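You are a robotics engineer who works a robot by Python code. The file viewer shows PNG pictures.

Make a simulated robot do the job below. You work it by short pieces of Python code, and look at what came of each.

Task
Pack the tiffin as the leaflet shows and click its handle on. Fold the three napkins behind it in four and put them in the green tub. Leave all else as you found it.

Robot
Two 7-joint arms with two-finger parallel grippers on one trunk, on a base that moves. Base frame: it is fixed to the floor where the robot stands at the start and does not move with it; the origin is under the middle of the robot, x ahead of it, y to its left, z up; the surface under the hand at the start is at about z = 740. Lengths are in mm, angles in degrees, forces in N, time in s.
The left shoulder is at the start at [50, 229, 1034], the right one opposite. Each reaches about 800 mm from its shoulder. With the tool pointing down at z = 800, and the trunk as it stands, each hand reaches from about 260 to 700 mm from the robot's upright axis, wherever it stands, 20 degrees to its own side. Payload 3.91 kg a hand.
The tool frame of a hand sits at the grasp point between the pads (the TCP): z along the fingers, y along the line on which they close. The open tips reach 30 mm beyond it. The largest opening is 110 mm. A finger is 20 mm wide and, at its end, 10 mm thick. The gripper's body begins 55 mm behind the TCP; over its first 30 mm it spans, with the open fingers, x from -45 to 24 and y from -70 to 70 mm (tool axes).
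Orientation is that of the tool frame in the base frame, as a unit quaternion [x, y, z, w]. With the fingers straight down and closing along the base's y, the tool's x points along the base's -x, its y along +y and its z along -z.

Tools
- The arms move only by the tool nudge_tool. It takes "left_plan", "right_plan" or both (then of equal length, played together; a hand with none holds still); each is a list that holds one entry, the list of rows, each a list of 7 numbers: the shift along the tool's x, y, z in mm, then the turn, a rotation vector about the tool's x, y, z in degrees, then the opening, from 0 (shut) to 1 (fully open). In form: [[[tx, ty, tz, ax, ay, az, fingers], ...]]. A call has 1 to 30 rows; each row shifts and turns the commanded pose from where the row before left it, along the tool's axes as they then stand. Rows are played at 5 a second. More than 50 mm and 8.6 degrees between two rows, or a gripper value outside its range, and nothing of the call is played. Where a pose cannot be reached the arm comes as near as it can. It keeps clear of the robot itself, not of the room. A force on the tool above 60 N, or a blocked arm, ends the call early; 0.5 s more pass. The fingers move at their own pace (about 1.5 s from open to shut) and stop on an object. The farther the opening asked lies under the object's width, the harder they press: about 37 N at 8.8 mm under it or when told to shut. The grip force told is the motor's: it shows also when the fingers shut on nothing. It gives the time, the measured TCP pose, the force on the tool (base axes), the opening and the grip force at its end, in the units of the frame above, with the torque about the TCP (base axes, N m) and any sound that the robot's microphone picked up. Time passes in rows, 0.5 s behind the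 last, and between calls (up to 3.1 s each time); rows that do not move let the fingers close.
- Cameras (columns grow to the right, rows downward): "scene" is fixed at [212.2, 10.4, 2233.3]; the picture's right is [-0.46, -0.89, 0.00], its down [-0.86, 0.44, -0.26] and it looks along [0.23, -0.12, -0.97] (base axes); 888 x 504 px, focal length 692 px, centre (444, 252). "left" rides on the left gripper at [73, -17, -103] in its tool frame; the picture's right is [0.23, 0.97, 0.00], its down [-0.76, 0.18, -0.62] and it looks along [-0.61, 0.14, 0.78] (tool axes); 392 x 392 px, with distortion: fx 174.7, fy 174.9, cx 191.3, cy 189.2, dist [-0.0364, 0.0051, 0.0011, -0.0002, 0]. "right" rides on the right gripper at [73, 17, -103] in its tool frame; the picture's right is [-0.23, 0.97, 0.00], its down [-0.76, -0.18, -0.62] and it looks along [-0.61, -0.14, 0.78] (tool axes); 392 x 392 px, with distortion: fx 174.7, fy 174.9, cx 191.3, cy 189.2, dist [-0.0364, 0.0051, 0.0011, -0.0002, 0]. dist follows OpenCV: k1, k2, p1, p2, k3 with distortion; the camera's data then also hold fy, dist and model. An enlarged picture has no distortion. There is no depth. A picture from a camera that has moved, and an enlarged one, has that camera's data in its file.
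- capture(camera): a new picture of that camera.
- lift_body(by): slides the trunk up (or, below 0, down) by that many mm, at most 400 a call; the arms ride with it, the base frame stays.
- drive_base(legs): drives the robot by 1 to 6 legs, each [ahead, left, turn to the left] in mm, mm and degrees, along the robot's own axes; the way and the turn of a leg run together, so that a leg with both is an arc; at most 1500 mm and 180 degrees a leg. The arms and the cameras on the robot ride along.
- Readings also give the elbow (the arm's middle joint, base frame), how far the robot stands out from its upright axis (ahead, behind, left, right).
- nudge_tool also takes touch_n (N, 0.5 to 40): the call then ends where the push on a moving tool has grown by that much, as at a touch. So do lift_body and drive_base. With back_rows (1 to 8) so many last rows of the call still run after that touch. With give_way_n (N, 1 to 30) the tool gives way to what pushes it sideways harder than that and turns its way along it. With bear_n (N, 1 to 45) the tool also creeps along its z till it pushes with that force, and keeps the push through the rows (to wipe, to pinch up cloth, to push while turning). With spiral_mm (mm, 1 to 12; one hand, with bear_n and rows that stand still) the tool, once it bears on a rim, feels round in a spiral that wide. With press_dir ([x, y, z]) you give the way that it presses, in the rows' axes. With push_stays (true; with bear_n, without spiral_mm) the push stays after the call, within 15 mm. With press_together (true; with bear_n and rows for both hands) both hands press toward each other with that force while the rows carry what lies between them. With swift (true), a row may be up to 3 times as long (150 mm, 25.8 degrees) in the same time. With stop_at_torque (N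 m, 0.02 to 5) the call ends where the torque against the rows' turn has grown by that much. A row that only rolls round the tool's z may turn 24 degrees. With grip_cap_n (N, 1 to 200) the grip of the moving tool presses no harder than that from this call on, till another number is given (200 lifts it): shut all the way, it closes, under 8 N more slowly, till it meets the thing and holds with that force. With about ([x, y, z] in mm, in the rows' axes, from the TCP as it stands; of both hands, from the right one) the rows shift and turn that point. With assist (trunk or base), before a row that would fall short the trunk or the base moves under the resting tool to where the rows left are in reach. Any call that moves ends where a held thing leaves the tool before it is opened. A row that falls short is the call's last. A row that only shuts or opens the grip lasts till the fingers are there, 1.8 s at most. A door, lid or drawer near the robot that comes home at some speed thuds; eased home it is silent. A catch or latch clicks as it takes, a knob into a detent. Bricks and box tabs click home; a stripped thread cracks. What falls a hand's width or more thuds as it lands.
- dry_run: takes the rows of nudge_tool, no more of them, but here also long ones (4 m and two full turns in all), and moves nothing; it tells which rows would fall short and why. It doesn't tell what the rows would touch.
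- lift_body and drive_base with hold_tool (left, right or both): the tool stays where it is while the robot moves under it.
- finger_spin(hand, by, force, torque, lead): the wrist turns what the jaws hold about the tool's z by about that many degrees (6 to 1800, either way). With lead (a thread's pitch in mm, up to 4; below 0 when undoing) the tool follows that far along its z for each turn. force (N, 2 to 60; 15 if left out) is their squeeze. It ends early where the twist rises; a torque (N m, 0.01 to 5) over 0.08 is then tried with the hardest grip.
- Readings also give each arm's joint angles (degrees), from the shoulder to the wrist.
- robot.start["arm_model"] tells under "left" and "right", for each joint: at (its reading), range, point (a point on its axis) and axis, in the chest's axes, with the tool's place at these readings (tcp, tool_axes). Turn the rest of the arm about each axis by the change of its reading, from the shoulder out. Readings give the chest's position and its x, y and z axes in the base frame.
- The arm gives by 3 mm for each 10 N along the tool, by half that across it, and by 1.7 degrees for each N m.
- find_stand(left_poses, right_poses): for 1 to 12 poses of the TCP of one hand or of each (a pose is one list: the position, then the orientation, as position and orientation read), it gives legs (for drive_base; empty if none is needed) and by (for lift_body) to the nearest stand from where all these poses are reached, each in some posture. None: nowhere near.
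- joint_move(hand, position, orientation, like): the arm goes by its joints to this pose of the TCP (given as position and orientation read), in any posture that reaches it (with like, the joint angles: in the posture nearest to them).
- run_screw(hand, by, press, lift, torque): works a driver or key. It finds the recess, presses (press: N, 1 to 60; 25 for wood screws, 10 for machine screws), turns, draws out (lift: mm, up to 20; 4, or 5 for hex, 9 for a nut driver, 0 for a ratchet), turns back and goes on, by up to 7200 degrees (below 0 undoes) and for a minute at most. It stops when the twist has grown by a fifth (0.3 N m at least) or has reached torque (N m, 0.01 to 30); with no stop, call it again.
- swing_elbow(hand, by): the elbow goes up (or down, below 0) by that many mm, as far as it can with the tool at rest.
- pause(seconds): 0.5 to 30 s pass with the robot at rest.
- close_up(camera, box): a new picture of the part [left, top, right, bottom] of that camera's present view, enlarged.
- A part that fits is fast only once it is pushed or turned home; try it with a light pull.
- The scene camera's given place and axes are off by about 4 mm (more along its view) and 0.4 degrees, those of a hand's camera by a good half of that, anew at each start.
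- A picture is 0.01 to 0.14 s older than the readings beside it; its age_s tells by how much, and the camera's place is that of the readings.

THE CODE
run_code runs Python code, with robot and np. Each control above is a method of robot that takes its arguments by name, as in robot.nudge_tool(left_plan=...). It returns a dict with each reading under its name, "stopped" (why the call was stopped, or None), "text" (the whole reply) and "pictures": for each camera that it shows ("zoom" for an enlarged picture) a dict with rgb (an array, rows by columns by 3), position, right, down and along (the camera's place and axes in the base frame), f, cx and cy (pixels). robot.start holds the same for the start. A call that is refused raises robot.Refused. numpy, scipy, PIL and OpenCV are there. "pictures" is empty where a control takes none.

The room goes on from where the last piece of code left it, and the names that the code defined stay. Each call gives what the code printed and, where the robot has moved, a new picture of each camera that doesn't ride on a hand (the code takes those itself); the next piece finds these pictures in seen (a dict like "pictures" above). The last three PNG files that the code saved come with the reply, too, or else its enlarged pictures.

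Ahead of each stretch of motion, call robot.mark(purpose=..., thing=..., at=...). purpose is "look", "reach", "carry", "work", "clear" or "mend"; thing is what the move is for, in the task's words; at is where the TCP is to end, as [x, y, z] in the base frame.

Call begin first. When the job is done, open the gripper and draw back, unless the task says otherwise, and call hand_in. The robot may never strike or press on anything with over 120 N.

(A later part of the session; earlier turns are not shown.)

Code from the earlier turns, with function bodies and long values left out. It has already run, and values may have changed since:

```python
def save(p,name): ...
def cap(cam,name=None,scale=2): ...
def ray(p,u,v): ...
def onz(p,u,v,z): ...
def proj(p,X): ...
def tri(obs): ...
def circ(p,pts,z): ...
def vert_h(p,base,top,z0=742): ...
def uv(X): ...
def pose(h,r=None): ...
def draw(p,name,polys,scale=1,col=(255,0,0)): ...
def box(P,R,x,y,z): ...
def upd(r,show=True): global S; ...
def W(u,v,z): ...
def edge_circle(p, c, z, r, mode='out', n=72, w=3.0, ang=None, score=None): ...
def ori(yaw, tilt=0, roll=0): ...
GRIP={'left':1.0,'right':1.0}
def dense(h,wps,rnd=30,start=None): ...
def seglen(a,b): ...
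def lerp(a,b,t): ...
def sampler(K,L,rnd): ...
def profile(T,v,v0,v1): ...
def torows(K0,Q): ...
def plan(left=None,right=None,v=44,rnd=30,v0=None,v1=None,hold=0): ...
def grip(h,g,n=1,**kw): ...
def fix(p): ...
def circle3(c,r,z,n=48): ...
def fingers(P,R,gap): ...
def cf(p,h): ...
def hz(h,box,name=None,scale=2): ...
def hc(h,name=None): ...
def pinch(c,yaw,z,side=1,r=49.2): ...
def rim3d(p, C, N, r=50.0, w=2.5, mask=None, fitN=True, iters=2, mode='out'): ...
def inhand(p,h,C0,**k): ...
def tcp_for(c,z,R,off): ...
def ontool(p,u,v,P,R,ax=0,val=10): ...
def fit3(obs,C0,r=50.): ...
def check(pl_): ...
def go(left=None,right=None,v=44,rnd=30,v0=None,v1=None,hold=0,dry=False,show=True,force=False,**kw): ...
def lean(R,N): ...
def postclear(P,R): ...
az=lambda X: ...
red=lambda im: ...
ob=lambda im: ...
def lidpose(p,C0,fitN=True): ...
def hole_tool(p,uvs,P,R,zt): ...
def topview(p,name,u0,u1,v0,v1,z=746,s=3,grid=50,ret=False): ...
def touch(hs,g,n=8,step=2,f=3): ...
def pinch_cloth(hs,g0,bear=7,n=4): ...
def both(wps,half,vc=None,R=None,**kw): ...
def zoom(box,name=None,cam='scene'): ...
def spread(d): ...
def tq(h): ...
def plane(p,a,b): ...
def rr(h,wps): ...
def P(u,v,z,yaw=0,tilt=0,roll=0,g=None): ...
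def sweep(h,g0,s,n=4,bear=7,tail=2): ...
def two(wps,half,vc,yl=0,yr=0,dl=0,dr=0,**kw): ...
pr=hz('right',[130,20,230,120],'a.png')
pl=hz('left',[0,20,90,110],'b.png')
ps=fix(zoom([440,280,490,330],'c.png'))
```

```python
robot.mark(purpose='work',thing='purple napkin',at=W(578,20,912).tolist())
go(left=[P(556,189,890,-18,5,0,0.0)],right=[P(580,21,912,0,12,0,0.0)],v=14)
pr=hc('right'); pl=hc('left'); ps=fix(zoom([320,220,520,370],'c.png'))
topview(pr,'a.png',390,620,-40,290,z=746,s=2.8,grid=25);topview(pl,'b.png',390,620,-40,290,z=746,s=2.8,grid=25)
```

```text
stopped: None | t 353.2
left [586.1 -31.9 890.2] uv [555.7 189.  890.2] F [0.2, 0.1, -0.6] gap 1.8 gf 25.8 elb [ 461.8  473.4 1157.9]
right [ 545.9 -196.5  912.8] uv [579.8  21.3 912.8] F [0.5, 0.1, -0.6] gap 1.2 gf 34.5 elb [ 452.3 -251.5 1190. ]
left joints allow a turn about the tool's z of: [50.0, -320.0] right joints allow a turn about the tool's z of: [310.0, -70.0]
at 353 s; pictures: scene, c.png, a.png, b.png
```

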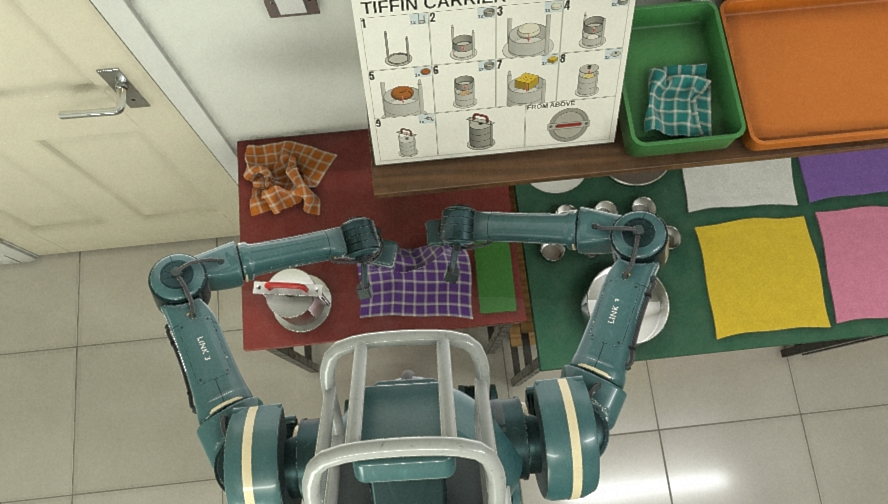

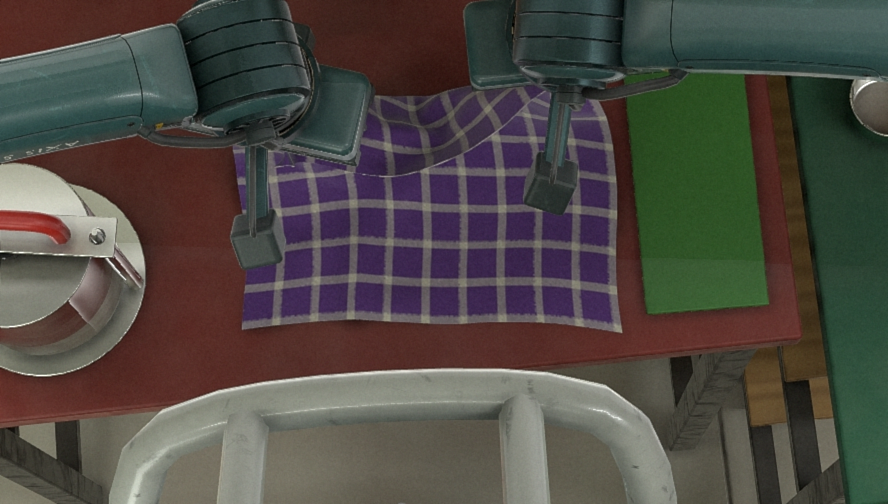

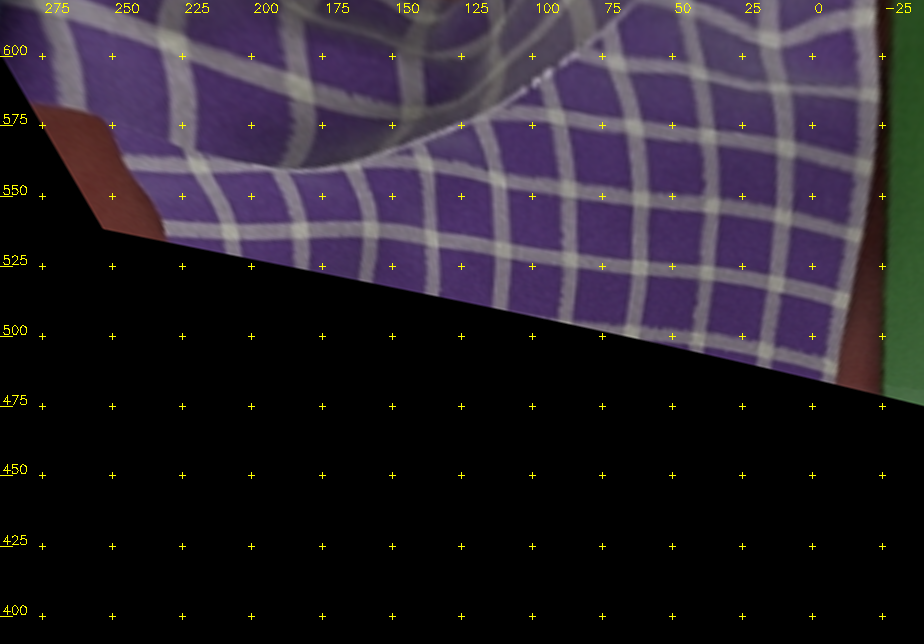

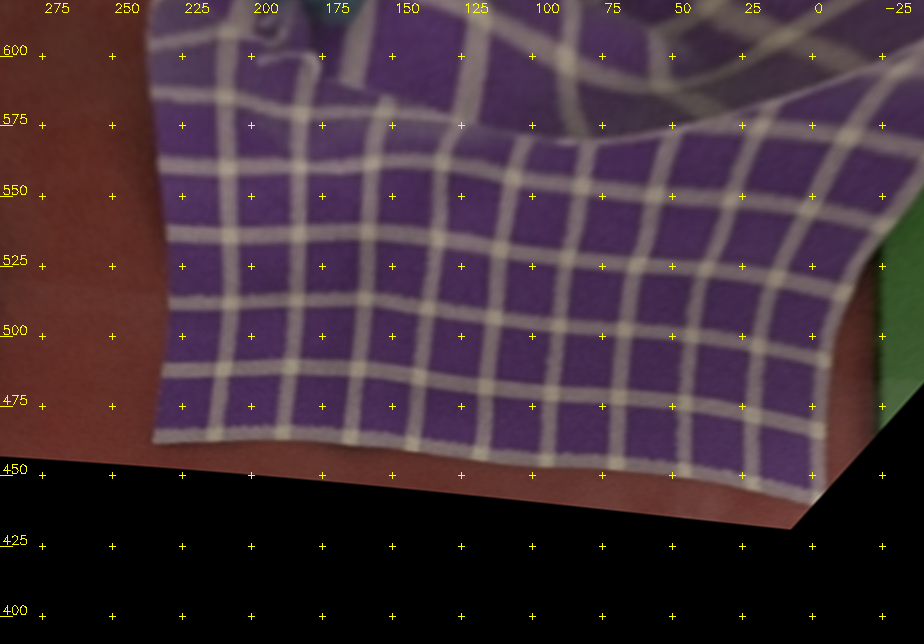

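```python
print('bar end',uv(onz(ps,117,218,893)),uv(onz(ps,115,258,893)))
robot.mark(purpose='work',thing='purple napkin',at=W(471,117,786).tolist())
Lw=[P(535,193,868,-20,2,0,0.0),P(510,197,846,-22),P(490,200,818,-22),P(479,200,794,-22),P(482,200,786,-22)]
Rw=[P(525,26,875,-2,4,0,0.0),P(490,30,848,-5),P(469,33,818,-5),P(458,34,794,-5),P(461,34,786,-5)]
go(left=Lw,right=Rw,v=22,rnd=12)
pr=hc('right'); pl=hc('left'); ps=fix(zoom([320,220,520,370],'c.png'))
topview(pr,'a.png',390,620,-40,290,z=748,s=2.8,grid=25);topview(pl,'b.png',390,620,-40,290,z=748,s=2.8,grid=25)
```

```text
bar end [503.  288.6 893. ] [479.1 290.9 893. ]
stopped: None | t 355.8
left [521.9   6.2 785.1] uv [481.9 200.4 785.1] F [0.6, 0.0, -0.6] gap 1.6 gf 25.5 elb [ 450.3  469.7 1103.8]
right [ 440.9 -140.3  785.9] uv [461.4  34.3 785.9] F [0.3, 0.1, 0.0] gap 1.2 gf 34.1 elb [ 448.5 -233.5 1111. ]
left joints allow a turn about the tool's z of: [60.0, -330.0] right joints allow a turn about the tool's z of: [300.0, -100.0]
at 356 s; pictures: scene, c.png, a.png, b.png
```

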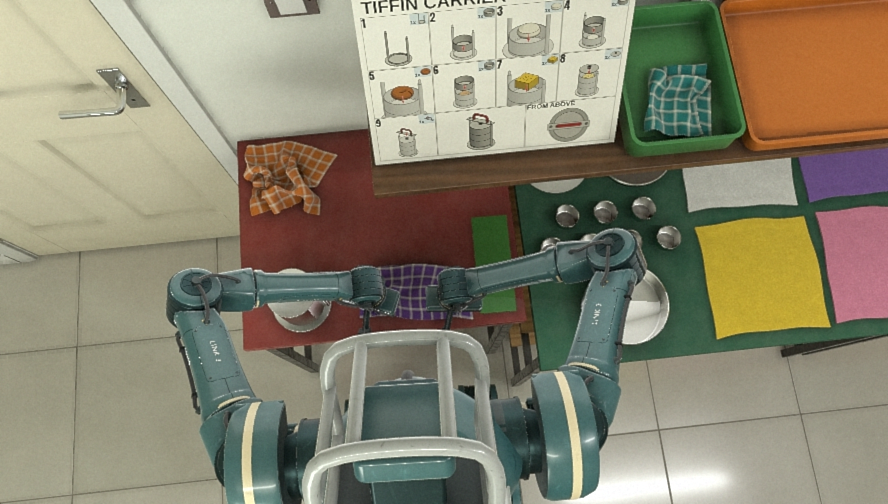

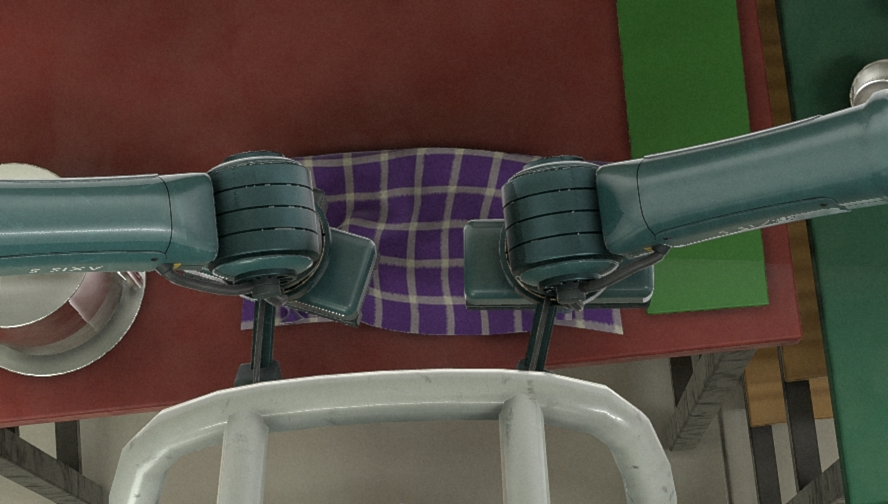

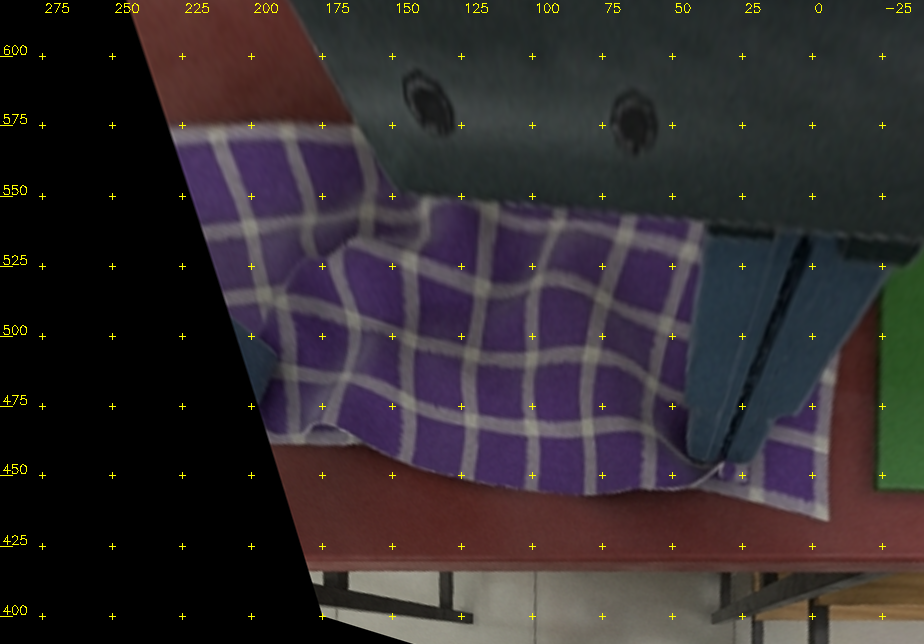

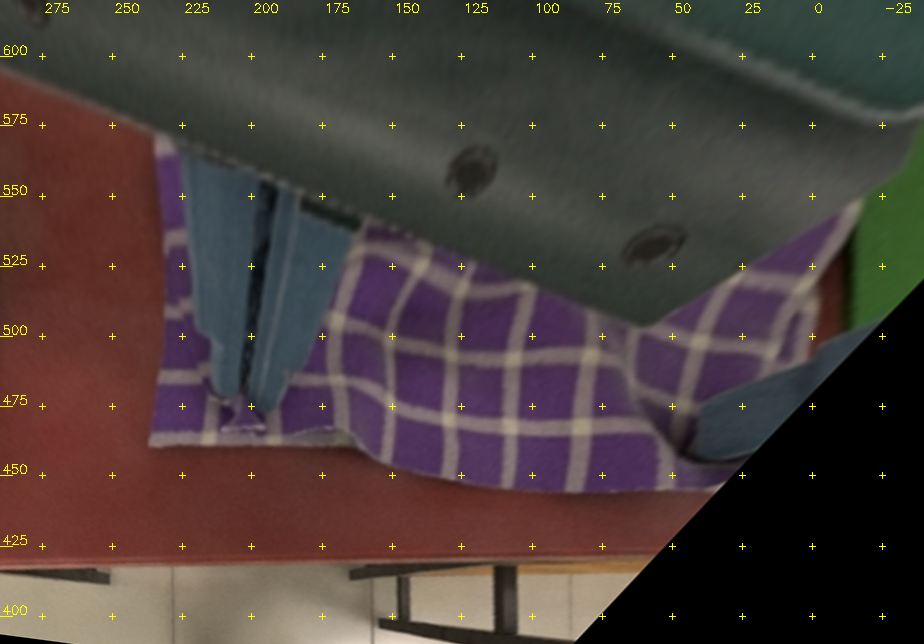

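```python
print('body',uv(onz(ps,464,300,850)),uv(onz(ps,655,300,850)),uv(onz(ps,464,225,900)),uv(pose('right')[0]))
robot.mark(purpose='work',thing='purple napkin',at=W(471,117,777).tolist())
r=robot.nudge_tool(left_plan=[[[0,1.0,2,0,0,0,0]]*3],right_plan=[[[0,0,2.3,0,0,0,0]]*3]);upd(r)
upd(robot.nudge_tool(**spread({'left':(0.0,0.21,+1),'right':(0.0,0.21,-1)}),bear_n=3))
pr=hc('right'); pl=hc('left'); ps=fix(zoom([320,220,520,370],'c.png'))
topview(pr,'a.png',390,620,-40,290,z=748,s=2.8,grid=25);topview(pl,'b.png',390,620,-40,290,z=748,s=2.8,grid=25)
```

```text
body [442.9  89.7 850. ] [432.1 -24.9 850. ] [478.   85.3 900. ] [461.4  34.3 785.9]
stopped: None | t 356.8
left [524.1   8.  779.6] uv [483.3 202.9 779.6] F [0.2, 0.1, -0.4] gap 1.6 gf 25.2 elb [ 449.9  470.7 1102.1]
right [ 440.5 -139.9  778.9] uv [460.9  34.5 778.9] F [-0.1, -0.1, -0.2] gap 1.2 gf 34.5 elb [ 447.6 -231.8 1107. ]
left joints allow a turn about the tool's z of: [60.0, -330.0] right joints allow a turn about the tool's z of: [300.0, -100.0]
stopped: None | t 358.0
left [531.5  16.8 778.4] uv [486.9 213.8 778.4] F [0.1, -0.1, -1.0] gap 22.8 gf 0.0 elb [ 446.6  479.1 1103.8]
right [ 435.7 -150.2  777.9] uv [460.3  23.1 777.9] F [0.4, -0.1, -0.8] gap 22.8 gf 0.0 elb [ 443.2 -242.3 1108.8]
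left joints allow a turn about the tool's z of: [60.0, -330.0] right joints allow a turn about the tool's z of: [300.0, -100.0]
at 358 s; pictures: scene, c.png, a.png, b.png
```

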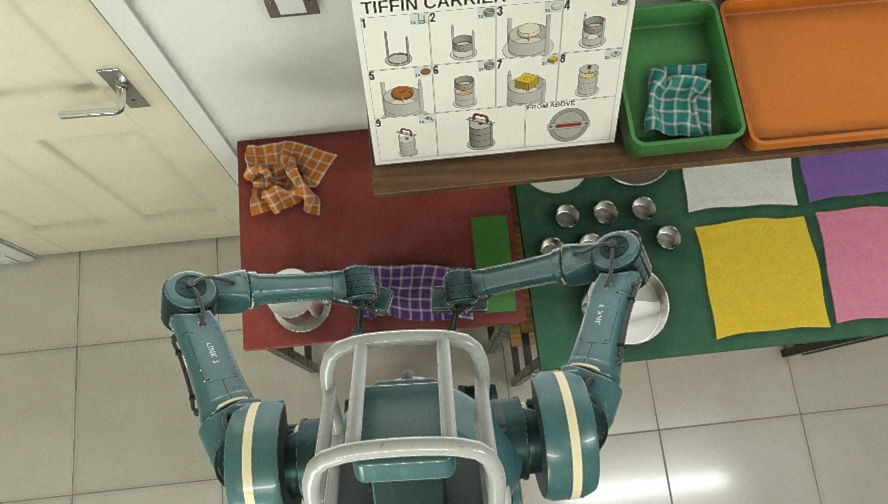

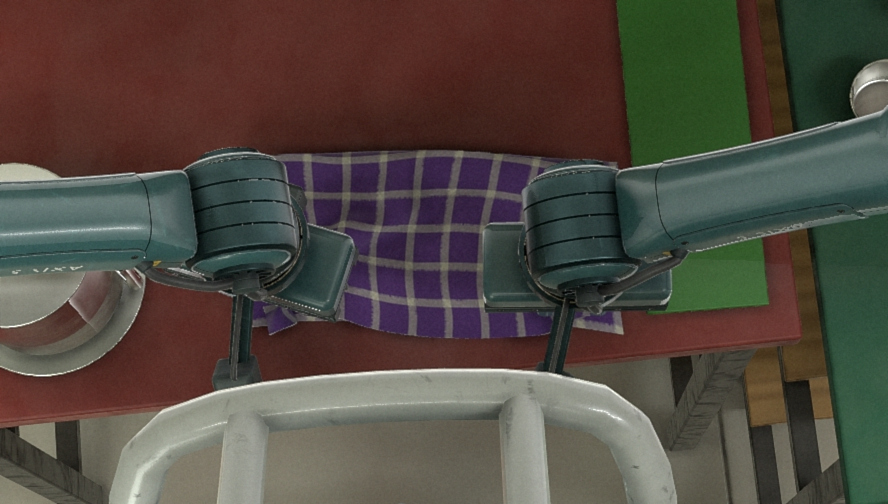

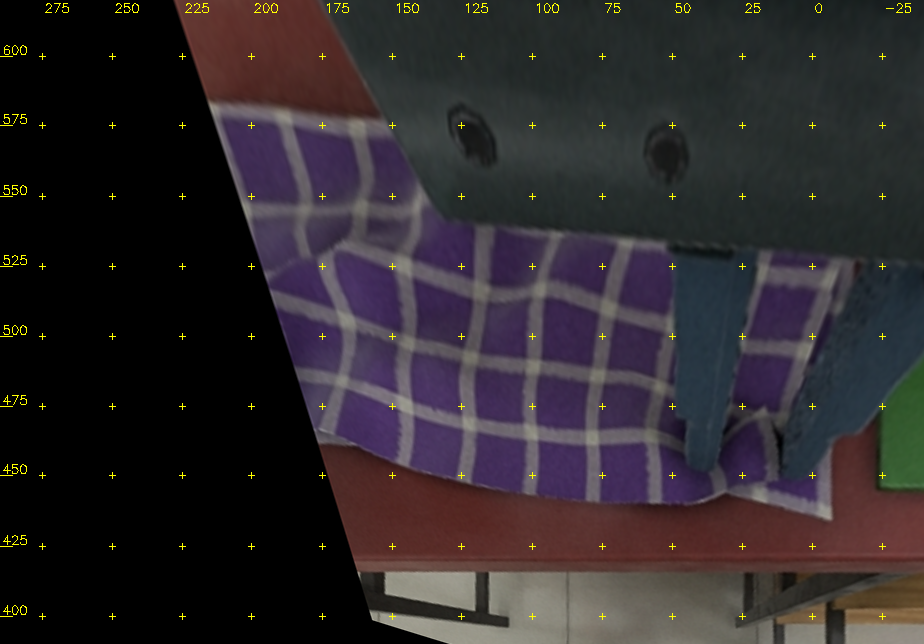

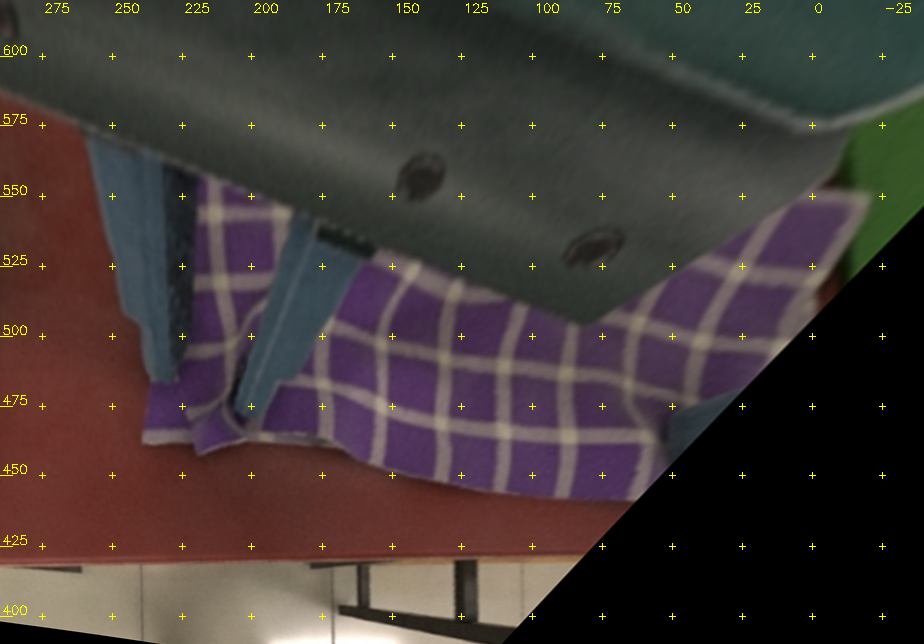

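```python
pr=hz('right',[120,100,260,240],'a.png'); pl=hz('left',[130,100,270,240],'b.png')
```

```text
at 358 s; pictures: a.png, b.png
```

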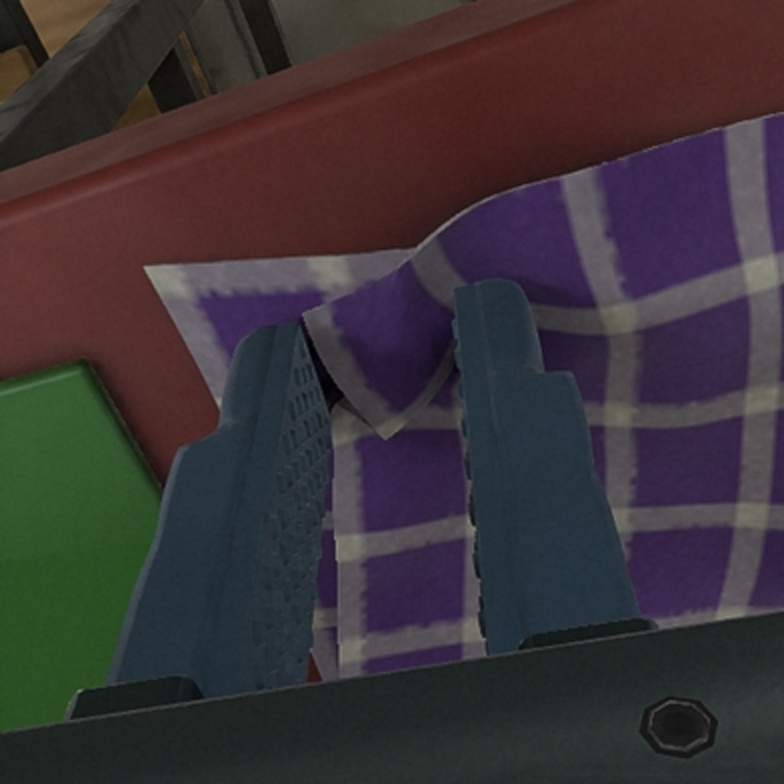

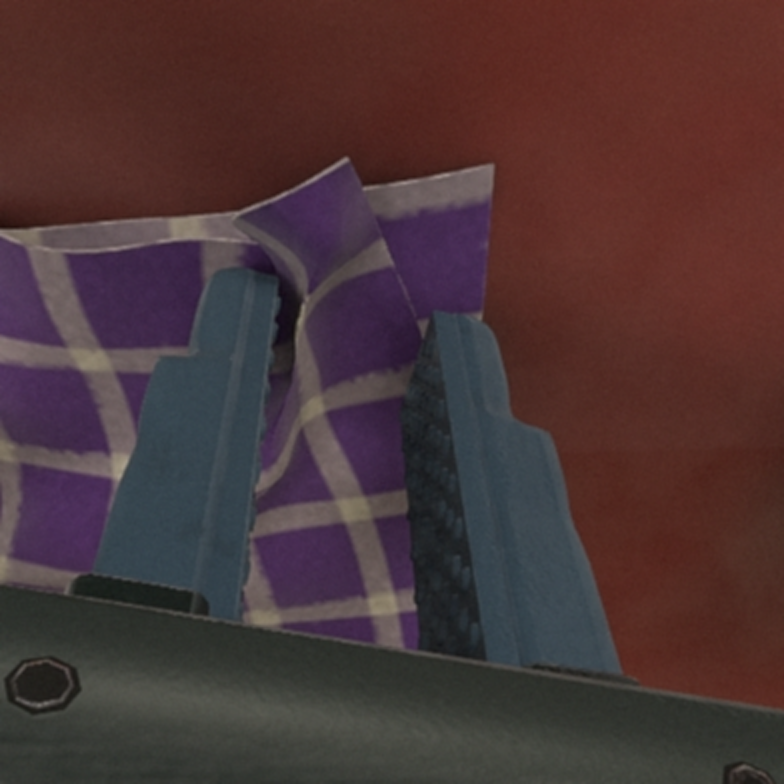

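```python
robot.mark(purpose='reach',thing='purple napkin',at=W(500,12,812).tolist())
Lw=[P(487,211,805,-22,0,0,0.21),P(488,203,850,-15),P(492,205,965,-5),P(500,268,992,0,0,0,0.24)]
Rw=[P(460,23,797,-5,0,0,0.21),P(466,21,812,-5),P(490,14,816,-5),P(500,12,812,-5,0,1.5,0.33)]
go(left=Lw,right=Rw,v=40,rnd=20)
pr=hz('right',[60,30,330,300],'a.png'); pl=hz('left',[0,20,200,220]); ps=fix(zoom([340,230,500,350],'c.png'))
topview(pr,'b.png',420,590,-40,130,z=747,s=4.6,grid=20)
```

```text
stopped: None | t 360.5
left [564.9  61.3 992.2] uv [501.3 267.6 992.2] F [0.0, -0.1, -0.4] gap 25.8 gf 0.0 elb [ 415.7  552.8 1209.9]
right [ 468.8 -175.2  812.5] uv [500.3  12.3 812.5] F [0.2, -0.2, -0.6] gap 36.8 gf 0.0 elb [ 442.4 -256.4 1133. ]
left joints allow a turn about the tool's z of: [60.0, -270.0] right joints allow a turn about the tool's z of: [310.0, -80.0]
at 361 s; pictures: scene, a.png, c.png, b.png
```

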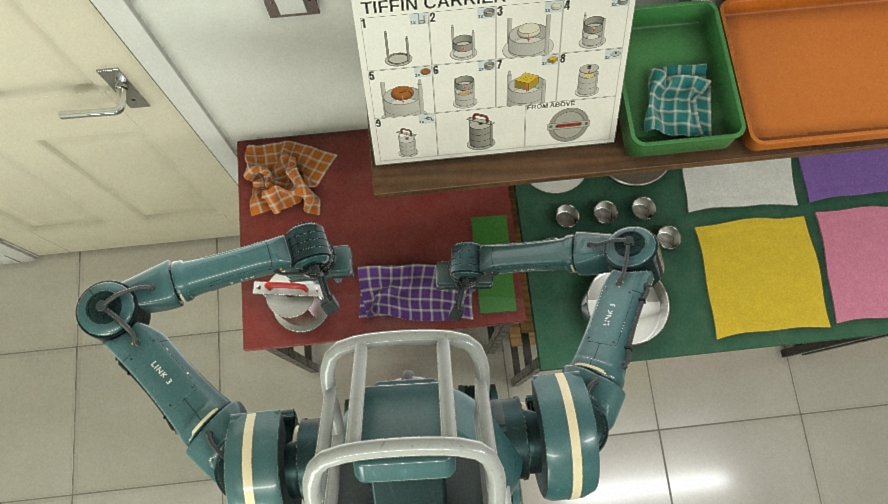

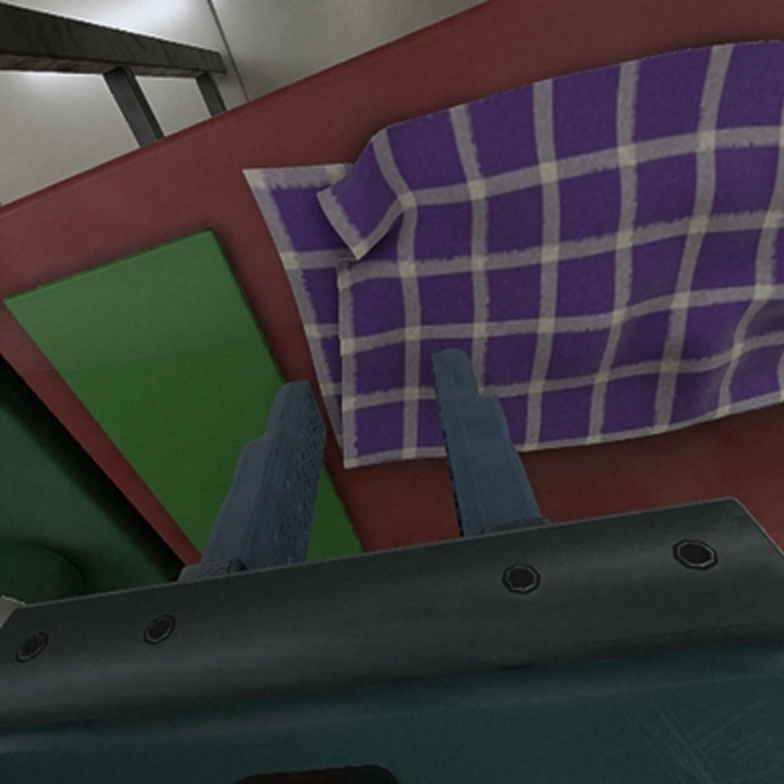

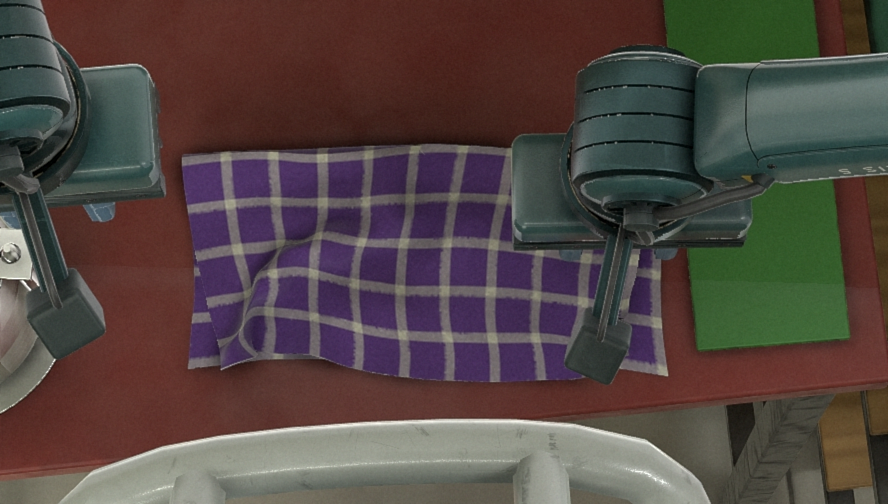

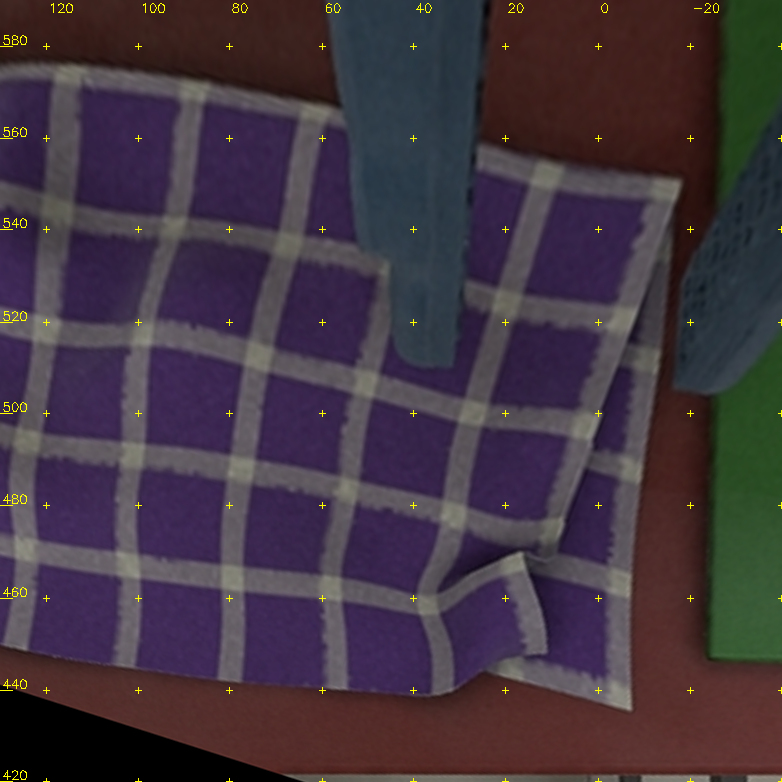

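```python
robot.mark(purpose='reach',thing='purple napkin',at=W(497,27,776).tolist())
go(right=[P(495,11.5,784,-9,0,1.5,0.275)],v=22,show=False)
touch('right',0.275,n=7)
pr=hz('right',[120,100,260,240],'b.png')
sweep('right',0.275,+1,bear=8); print(tq('right'))
pr=hz('right',[70,50,310,290],'a.png'); pl=hz('left',[0,20,170,190],'c.png')
```

```text
stopped: stopped in row 6 (right hand): the force on the tool changed by as much as was asked; the commanded pose now lies on the row's line, as far along as the tool got | t 363.3
left [564.8  61.4 992. ] uv [501.2 267.6 992. ] F [0.3, 0.2, -0.4] gap 25.8 gf 0.0 elb [ 416.6  553.4 1209.1]
right [ 463.2 -173.5  776. ] uv [494.5  11.8 776. ] F [0.2, 0.0, 0.6] gap 29.0 gf 0.0 elb [ 439.2 -251.3 1110. ]
right joints allow a turn about the tool's z of: [310.0, -90.0] stopped in row 6 (right hand): the force on the tool changed by as much as was asked; the commanded pose now lies on the row's line, as far along as the tool got
stopped: None | t 365.1
left [564.6  61.4 992.2] uv [501.  267.5 992.2] F [0.4, 0.1, -0.4] gap 25.8 gf 0.0 elb [ 416.6  553.4 1209.1]
right [ 471.5 -161.3  775.8] uv [497.6  26.2 775.8] F [-0.7, -1.5, 6.8] gap 2.3 gf 7.7 elb [ 444.4 -239.6 1107.2]
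right joints allow a turn about the tool's z of: [300.0, -90.0]
Tu -0.063 Tv 0.050 Fz 6.8
at 365 s; pictures: scene, b.png, a.png, c.png
```

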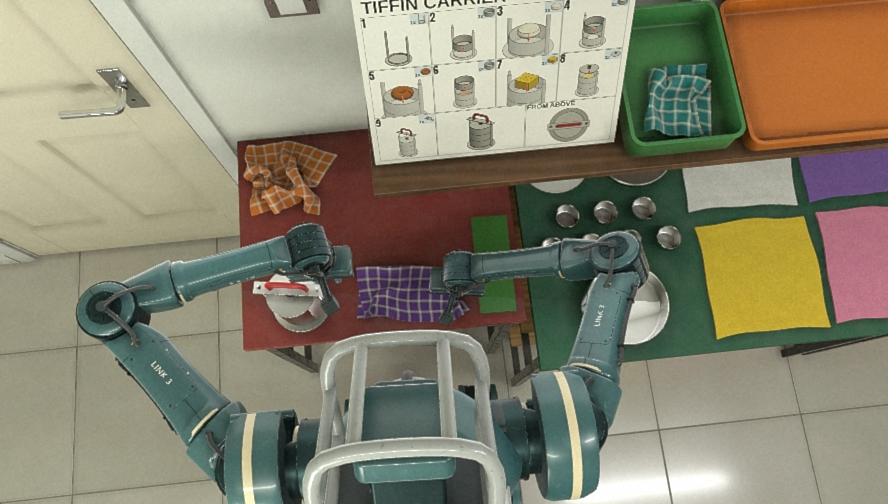

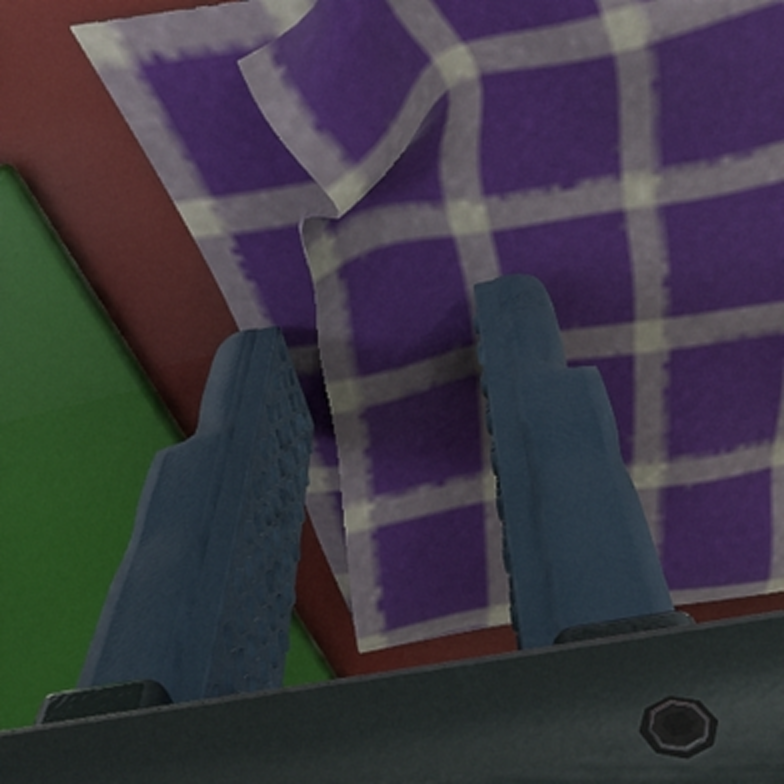

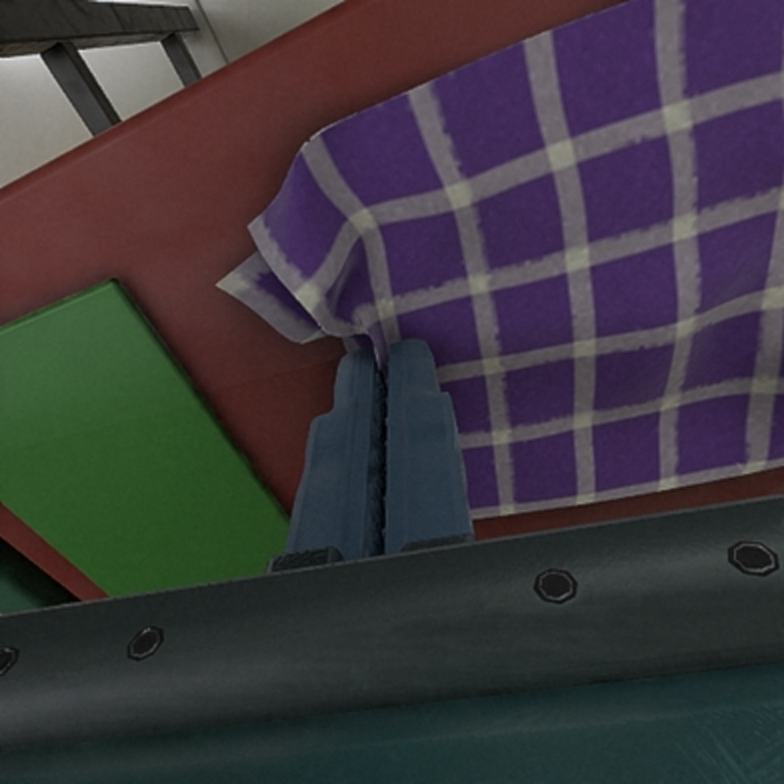

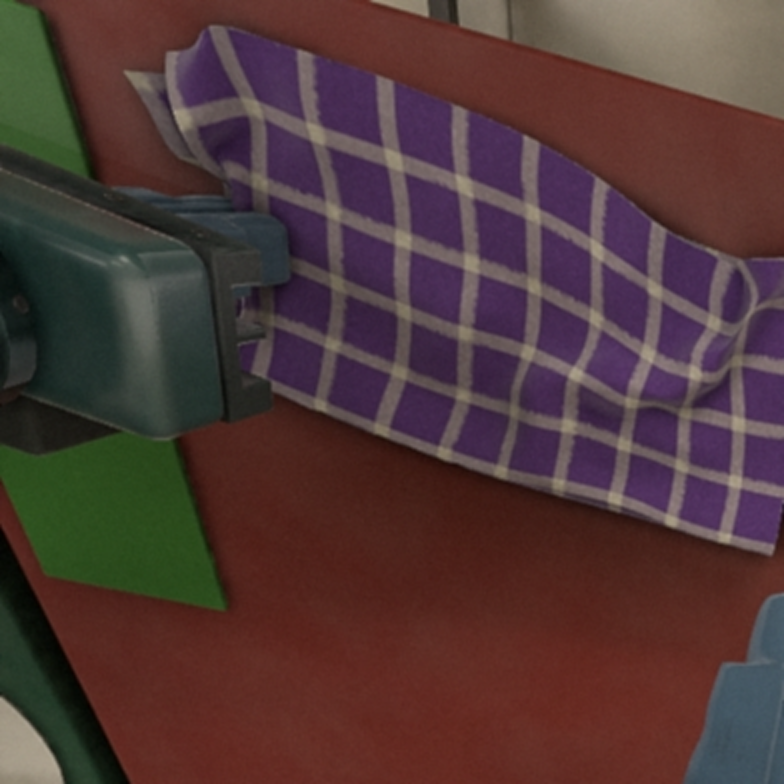

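```python
robot.mark(purpose='work',thing='purple napkin',at=W(505,48,850).tolist())
go(right=[P(498,27,798,-8,0,0,0.0),P(505,48,850,-5)],v=22,v0=6)
hz('right',[70,50,310,290],'a.png'); hz('left',[0,20,170,190],'b.png'); zoom([350,200,530,340],'c.png')
```

```text
stopped: None | t 366.8
left [564.9  61.2 992.1] uv [501.3 267.5 992.1] F [0.2, 0.3, -0.7] gap 25.8 gf 0.1 elb [ 416.6  553.4 1209.1]
right [ 486.7 -143.2  846.5] uv [505.   48.6 846.5] F [0.1, -0.4, -0.5] gap 2.3 gf 8.0 elb [ 459.1 -228.1 1143.1]
right joints allow a turn about the tool's z of: [290.0, -80.0]
at 367 s; pictures: scene, a.png, b.png, c.png
```

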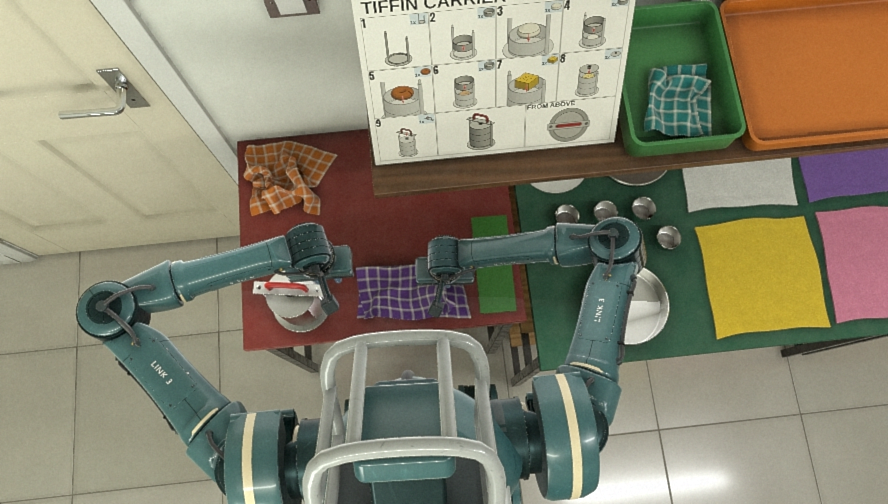

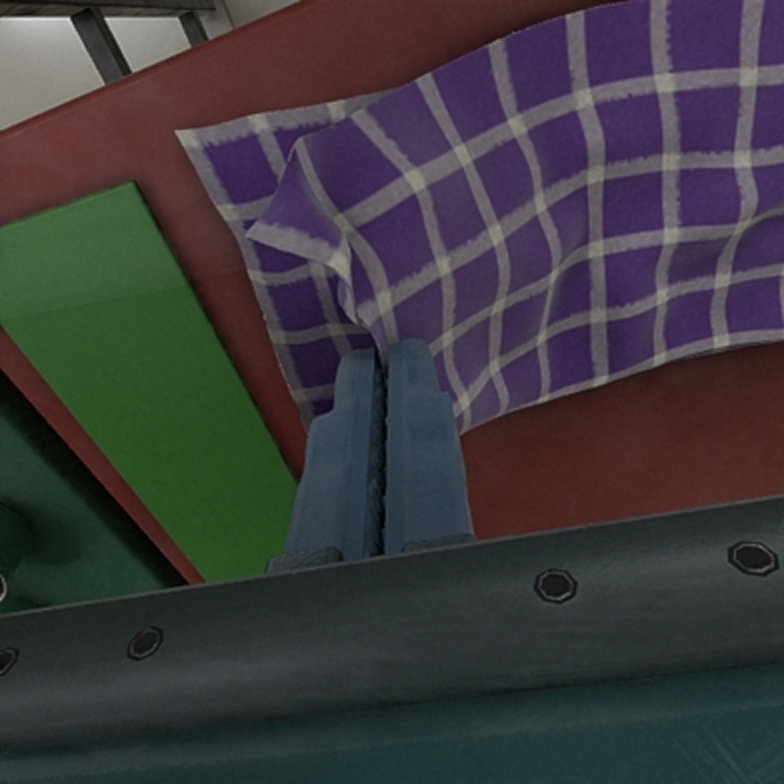

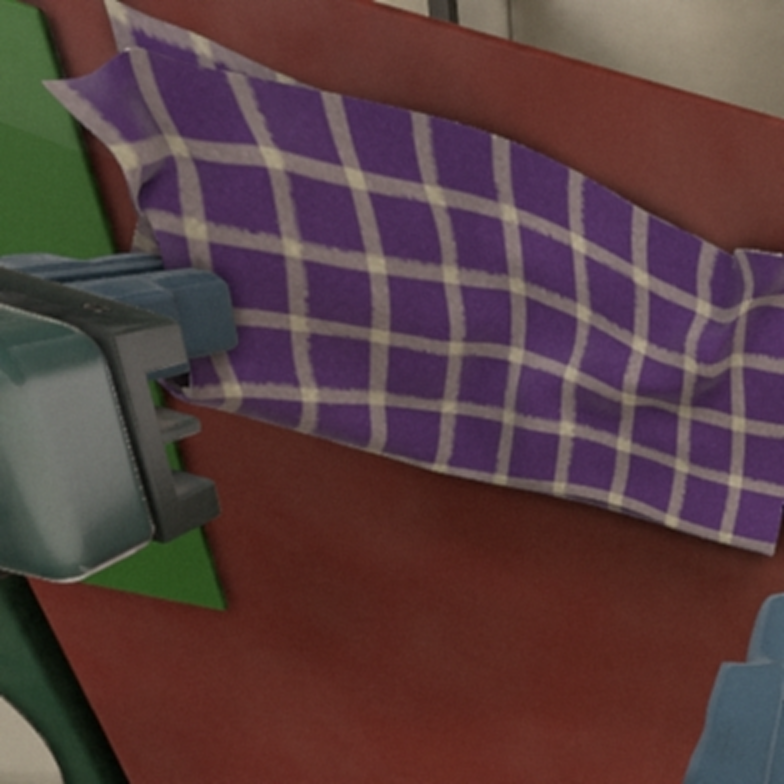

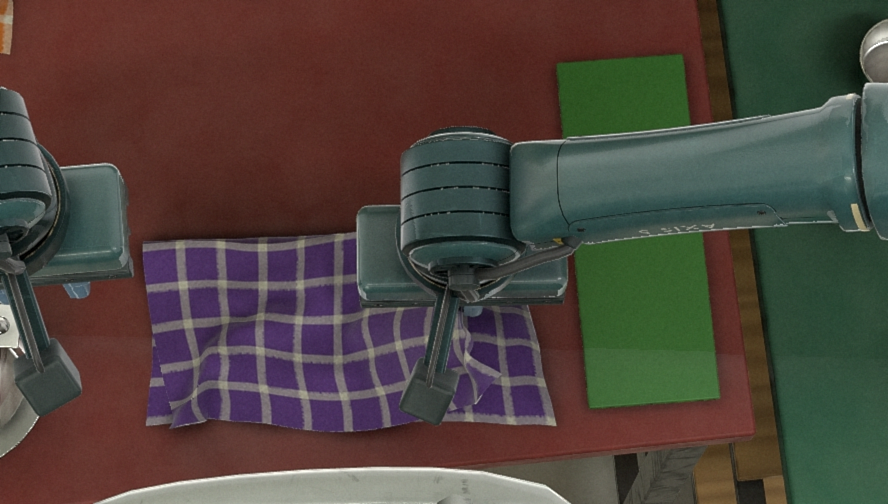

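```python
pr=hz('right',[70,50,310,290]);topview(pr,'b.png',410,580,-40,130,z=746,s=4.6,grid=20)
ps=fix(zoom([350,200,530,340]));print(uv(onz(ps,555,425,746)),uv(onz(ps,527,306,746)))
```

```text
[433.9  -4.6 746. ] [508.4   4.8 746. ]
at 367 s; pictures: b.png
```

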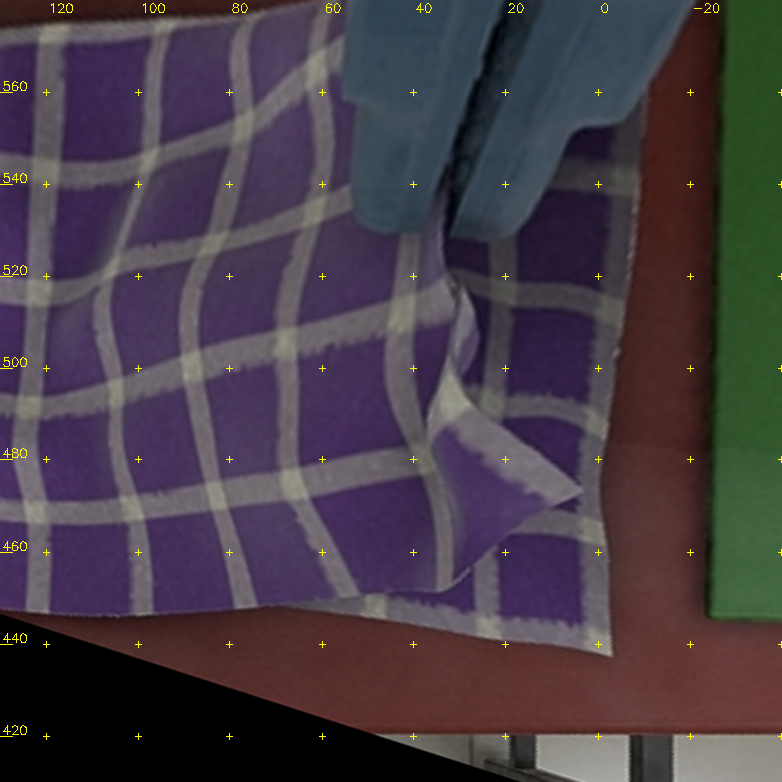

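```python
robot.mark(purpose='mend',thing='purple napkin',at=W(497,28,784).tolist())
go(right=[P(498,36,785,-7,0,0.4,0.0)],v=22,show=False)
upd(robot.nudge_tool(right_plan=[[[0,0,0,0,0,0,0.12],[0,-4,0,0,0,0,0.24],[0,-4,0,0,0,0,0.35]]]));GRIP['right']=0.35
pr=hz('right',[100,70,280,250],'a.png');topview(pr,'b.png',410,580,-40,130,z=747,s=4.6,grid=20); hz('left',[0,20,130,150],'c.png')
```

```text
stopped: None | t 369.5
left [564.9  61.3 992.1] uv [501.3 267.6 992.1] F [0.3, 0.0, -0.4] gap 25.8 gf 0.1 elb [ 416.6  553.4 1209.1]
right [ 471.2 -159.   785. ] uv [496.5  28.2 785. ] F [0.3, -0.1, -0.3] gap 38.0 gf 0.1 elb [ 446.8 -237.5 1111.2]
right joints allow a turn about the tool's z of: [300.0, -90.0]
at 370 s; pictures: scene, a.png, b.png, c.png
```

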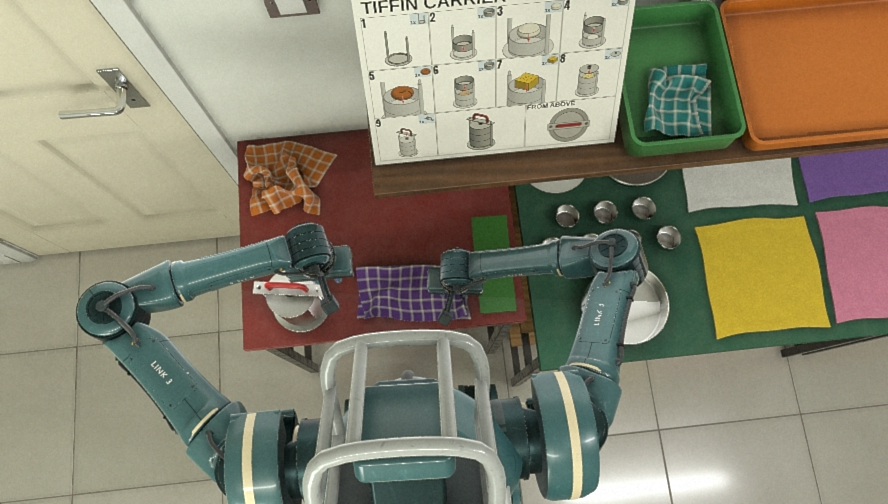

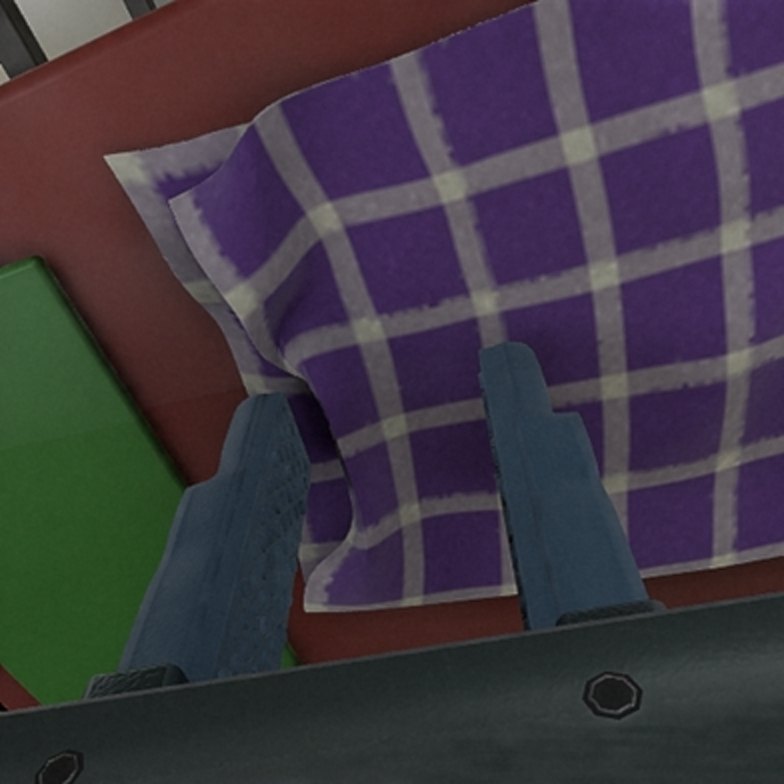

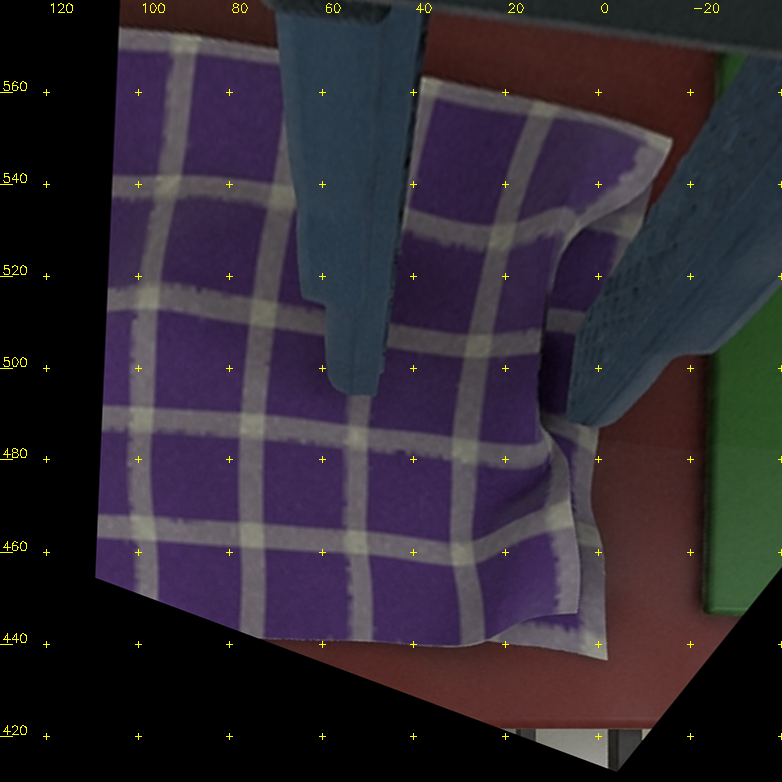

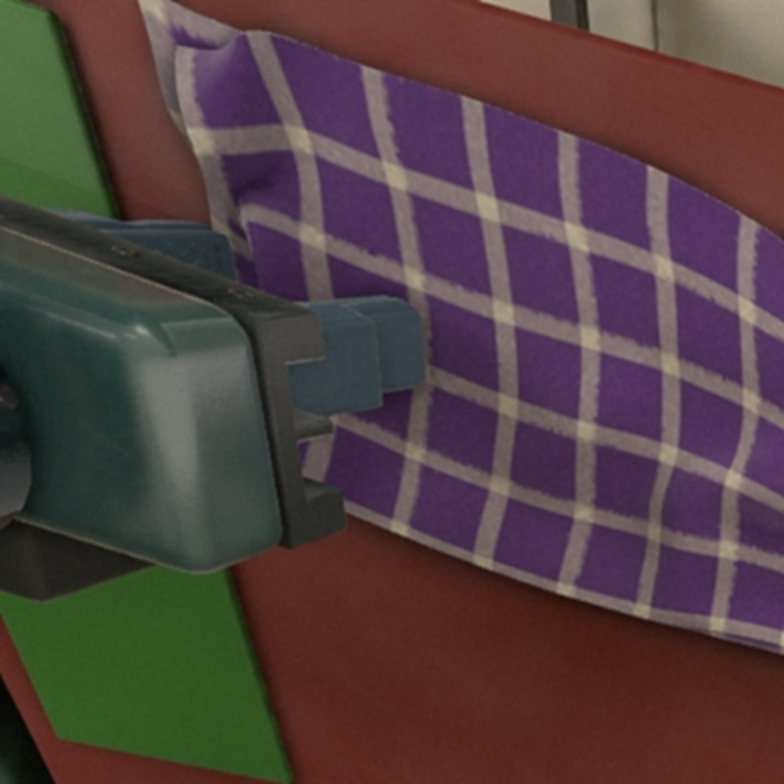

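```python
print(tq('right'))
robot.mark(purpose='reach',thing='purple napkin',at=W(499,47,776).tolist())
touch('right',0.35,n=8);print(tq('right'))
upd(robot.nudge_tool(right_plan=[[[0,0,0,0,0,0,0.35]]*2],bear_n=9));print(tq('right'))
```

```text
Tu -0.033 Tv 0.030 Fz -0.3
stopped: stopped in row 6 (right hand): the force on the tool changed by as much as was asked; the commanded pose now lies on the row's line, as far along as the tool got | t 371.3
left [564.8  61.4 992. ] uv [501.2 267.6 992. ] F [0.2, 0.0, -0.3] gap 25.8 gf 0.1 elb [ 416.6  553.4 1209.1]
right [ 471.8 -159.2  775.8] uv [497.1  28.2 775.8] F [-0.1, -0.5, 0.2] gap 38.0 gf 0.1 elb [ 446.6 -234.3 1105.1]
right joints allow a turn about the tool's z of: [300.0, -90.0] stopped in row 6 (right hand): the force on the tool changed by as much as was asked; the commanded pose now lies on the row's line, as far along as the tool got
Tu 0.028 Tv 0.011 Fz 0.2
stopped: None | t 371.9
left [564.4  61.5 992.3] uv [500.7 267.6 992.3] F [0.3, 0.1, -0.3] gap 25.8 gf 0.0 elb [ 415.9  553.  1210.1]
right [ 471.8 -159.1  775.4] uv [497.1  28.3 775.4] F [-1.0, -1.1, 9.7] gap 38.2 gf 0.2 elb [ 446.2 -233.4 1104.9]
right joints allow a turn about the tool's z of: [300.0, -90.0]
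Tu -0.175 Tv 0.113 Fz 9.7
at 372 s; pictures: scene
```

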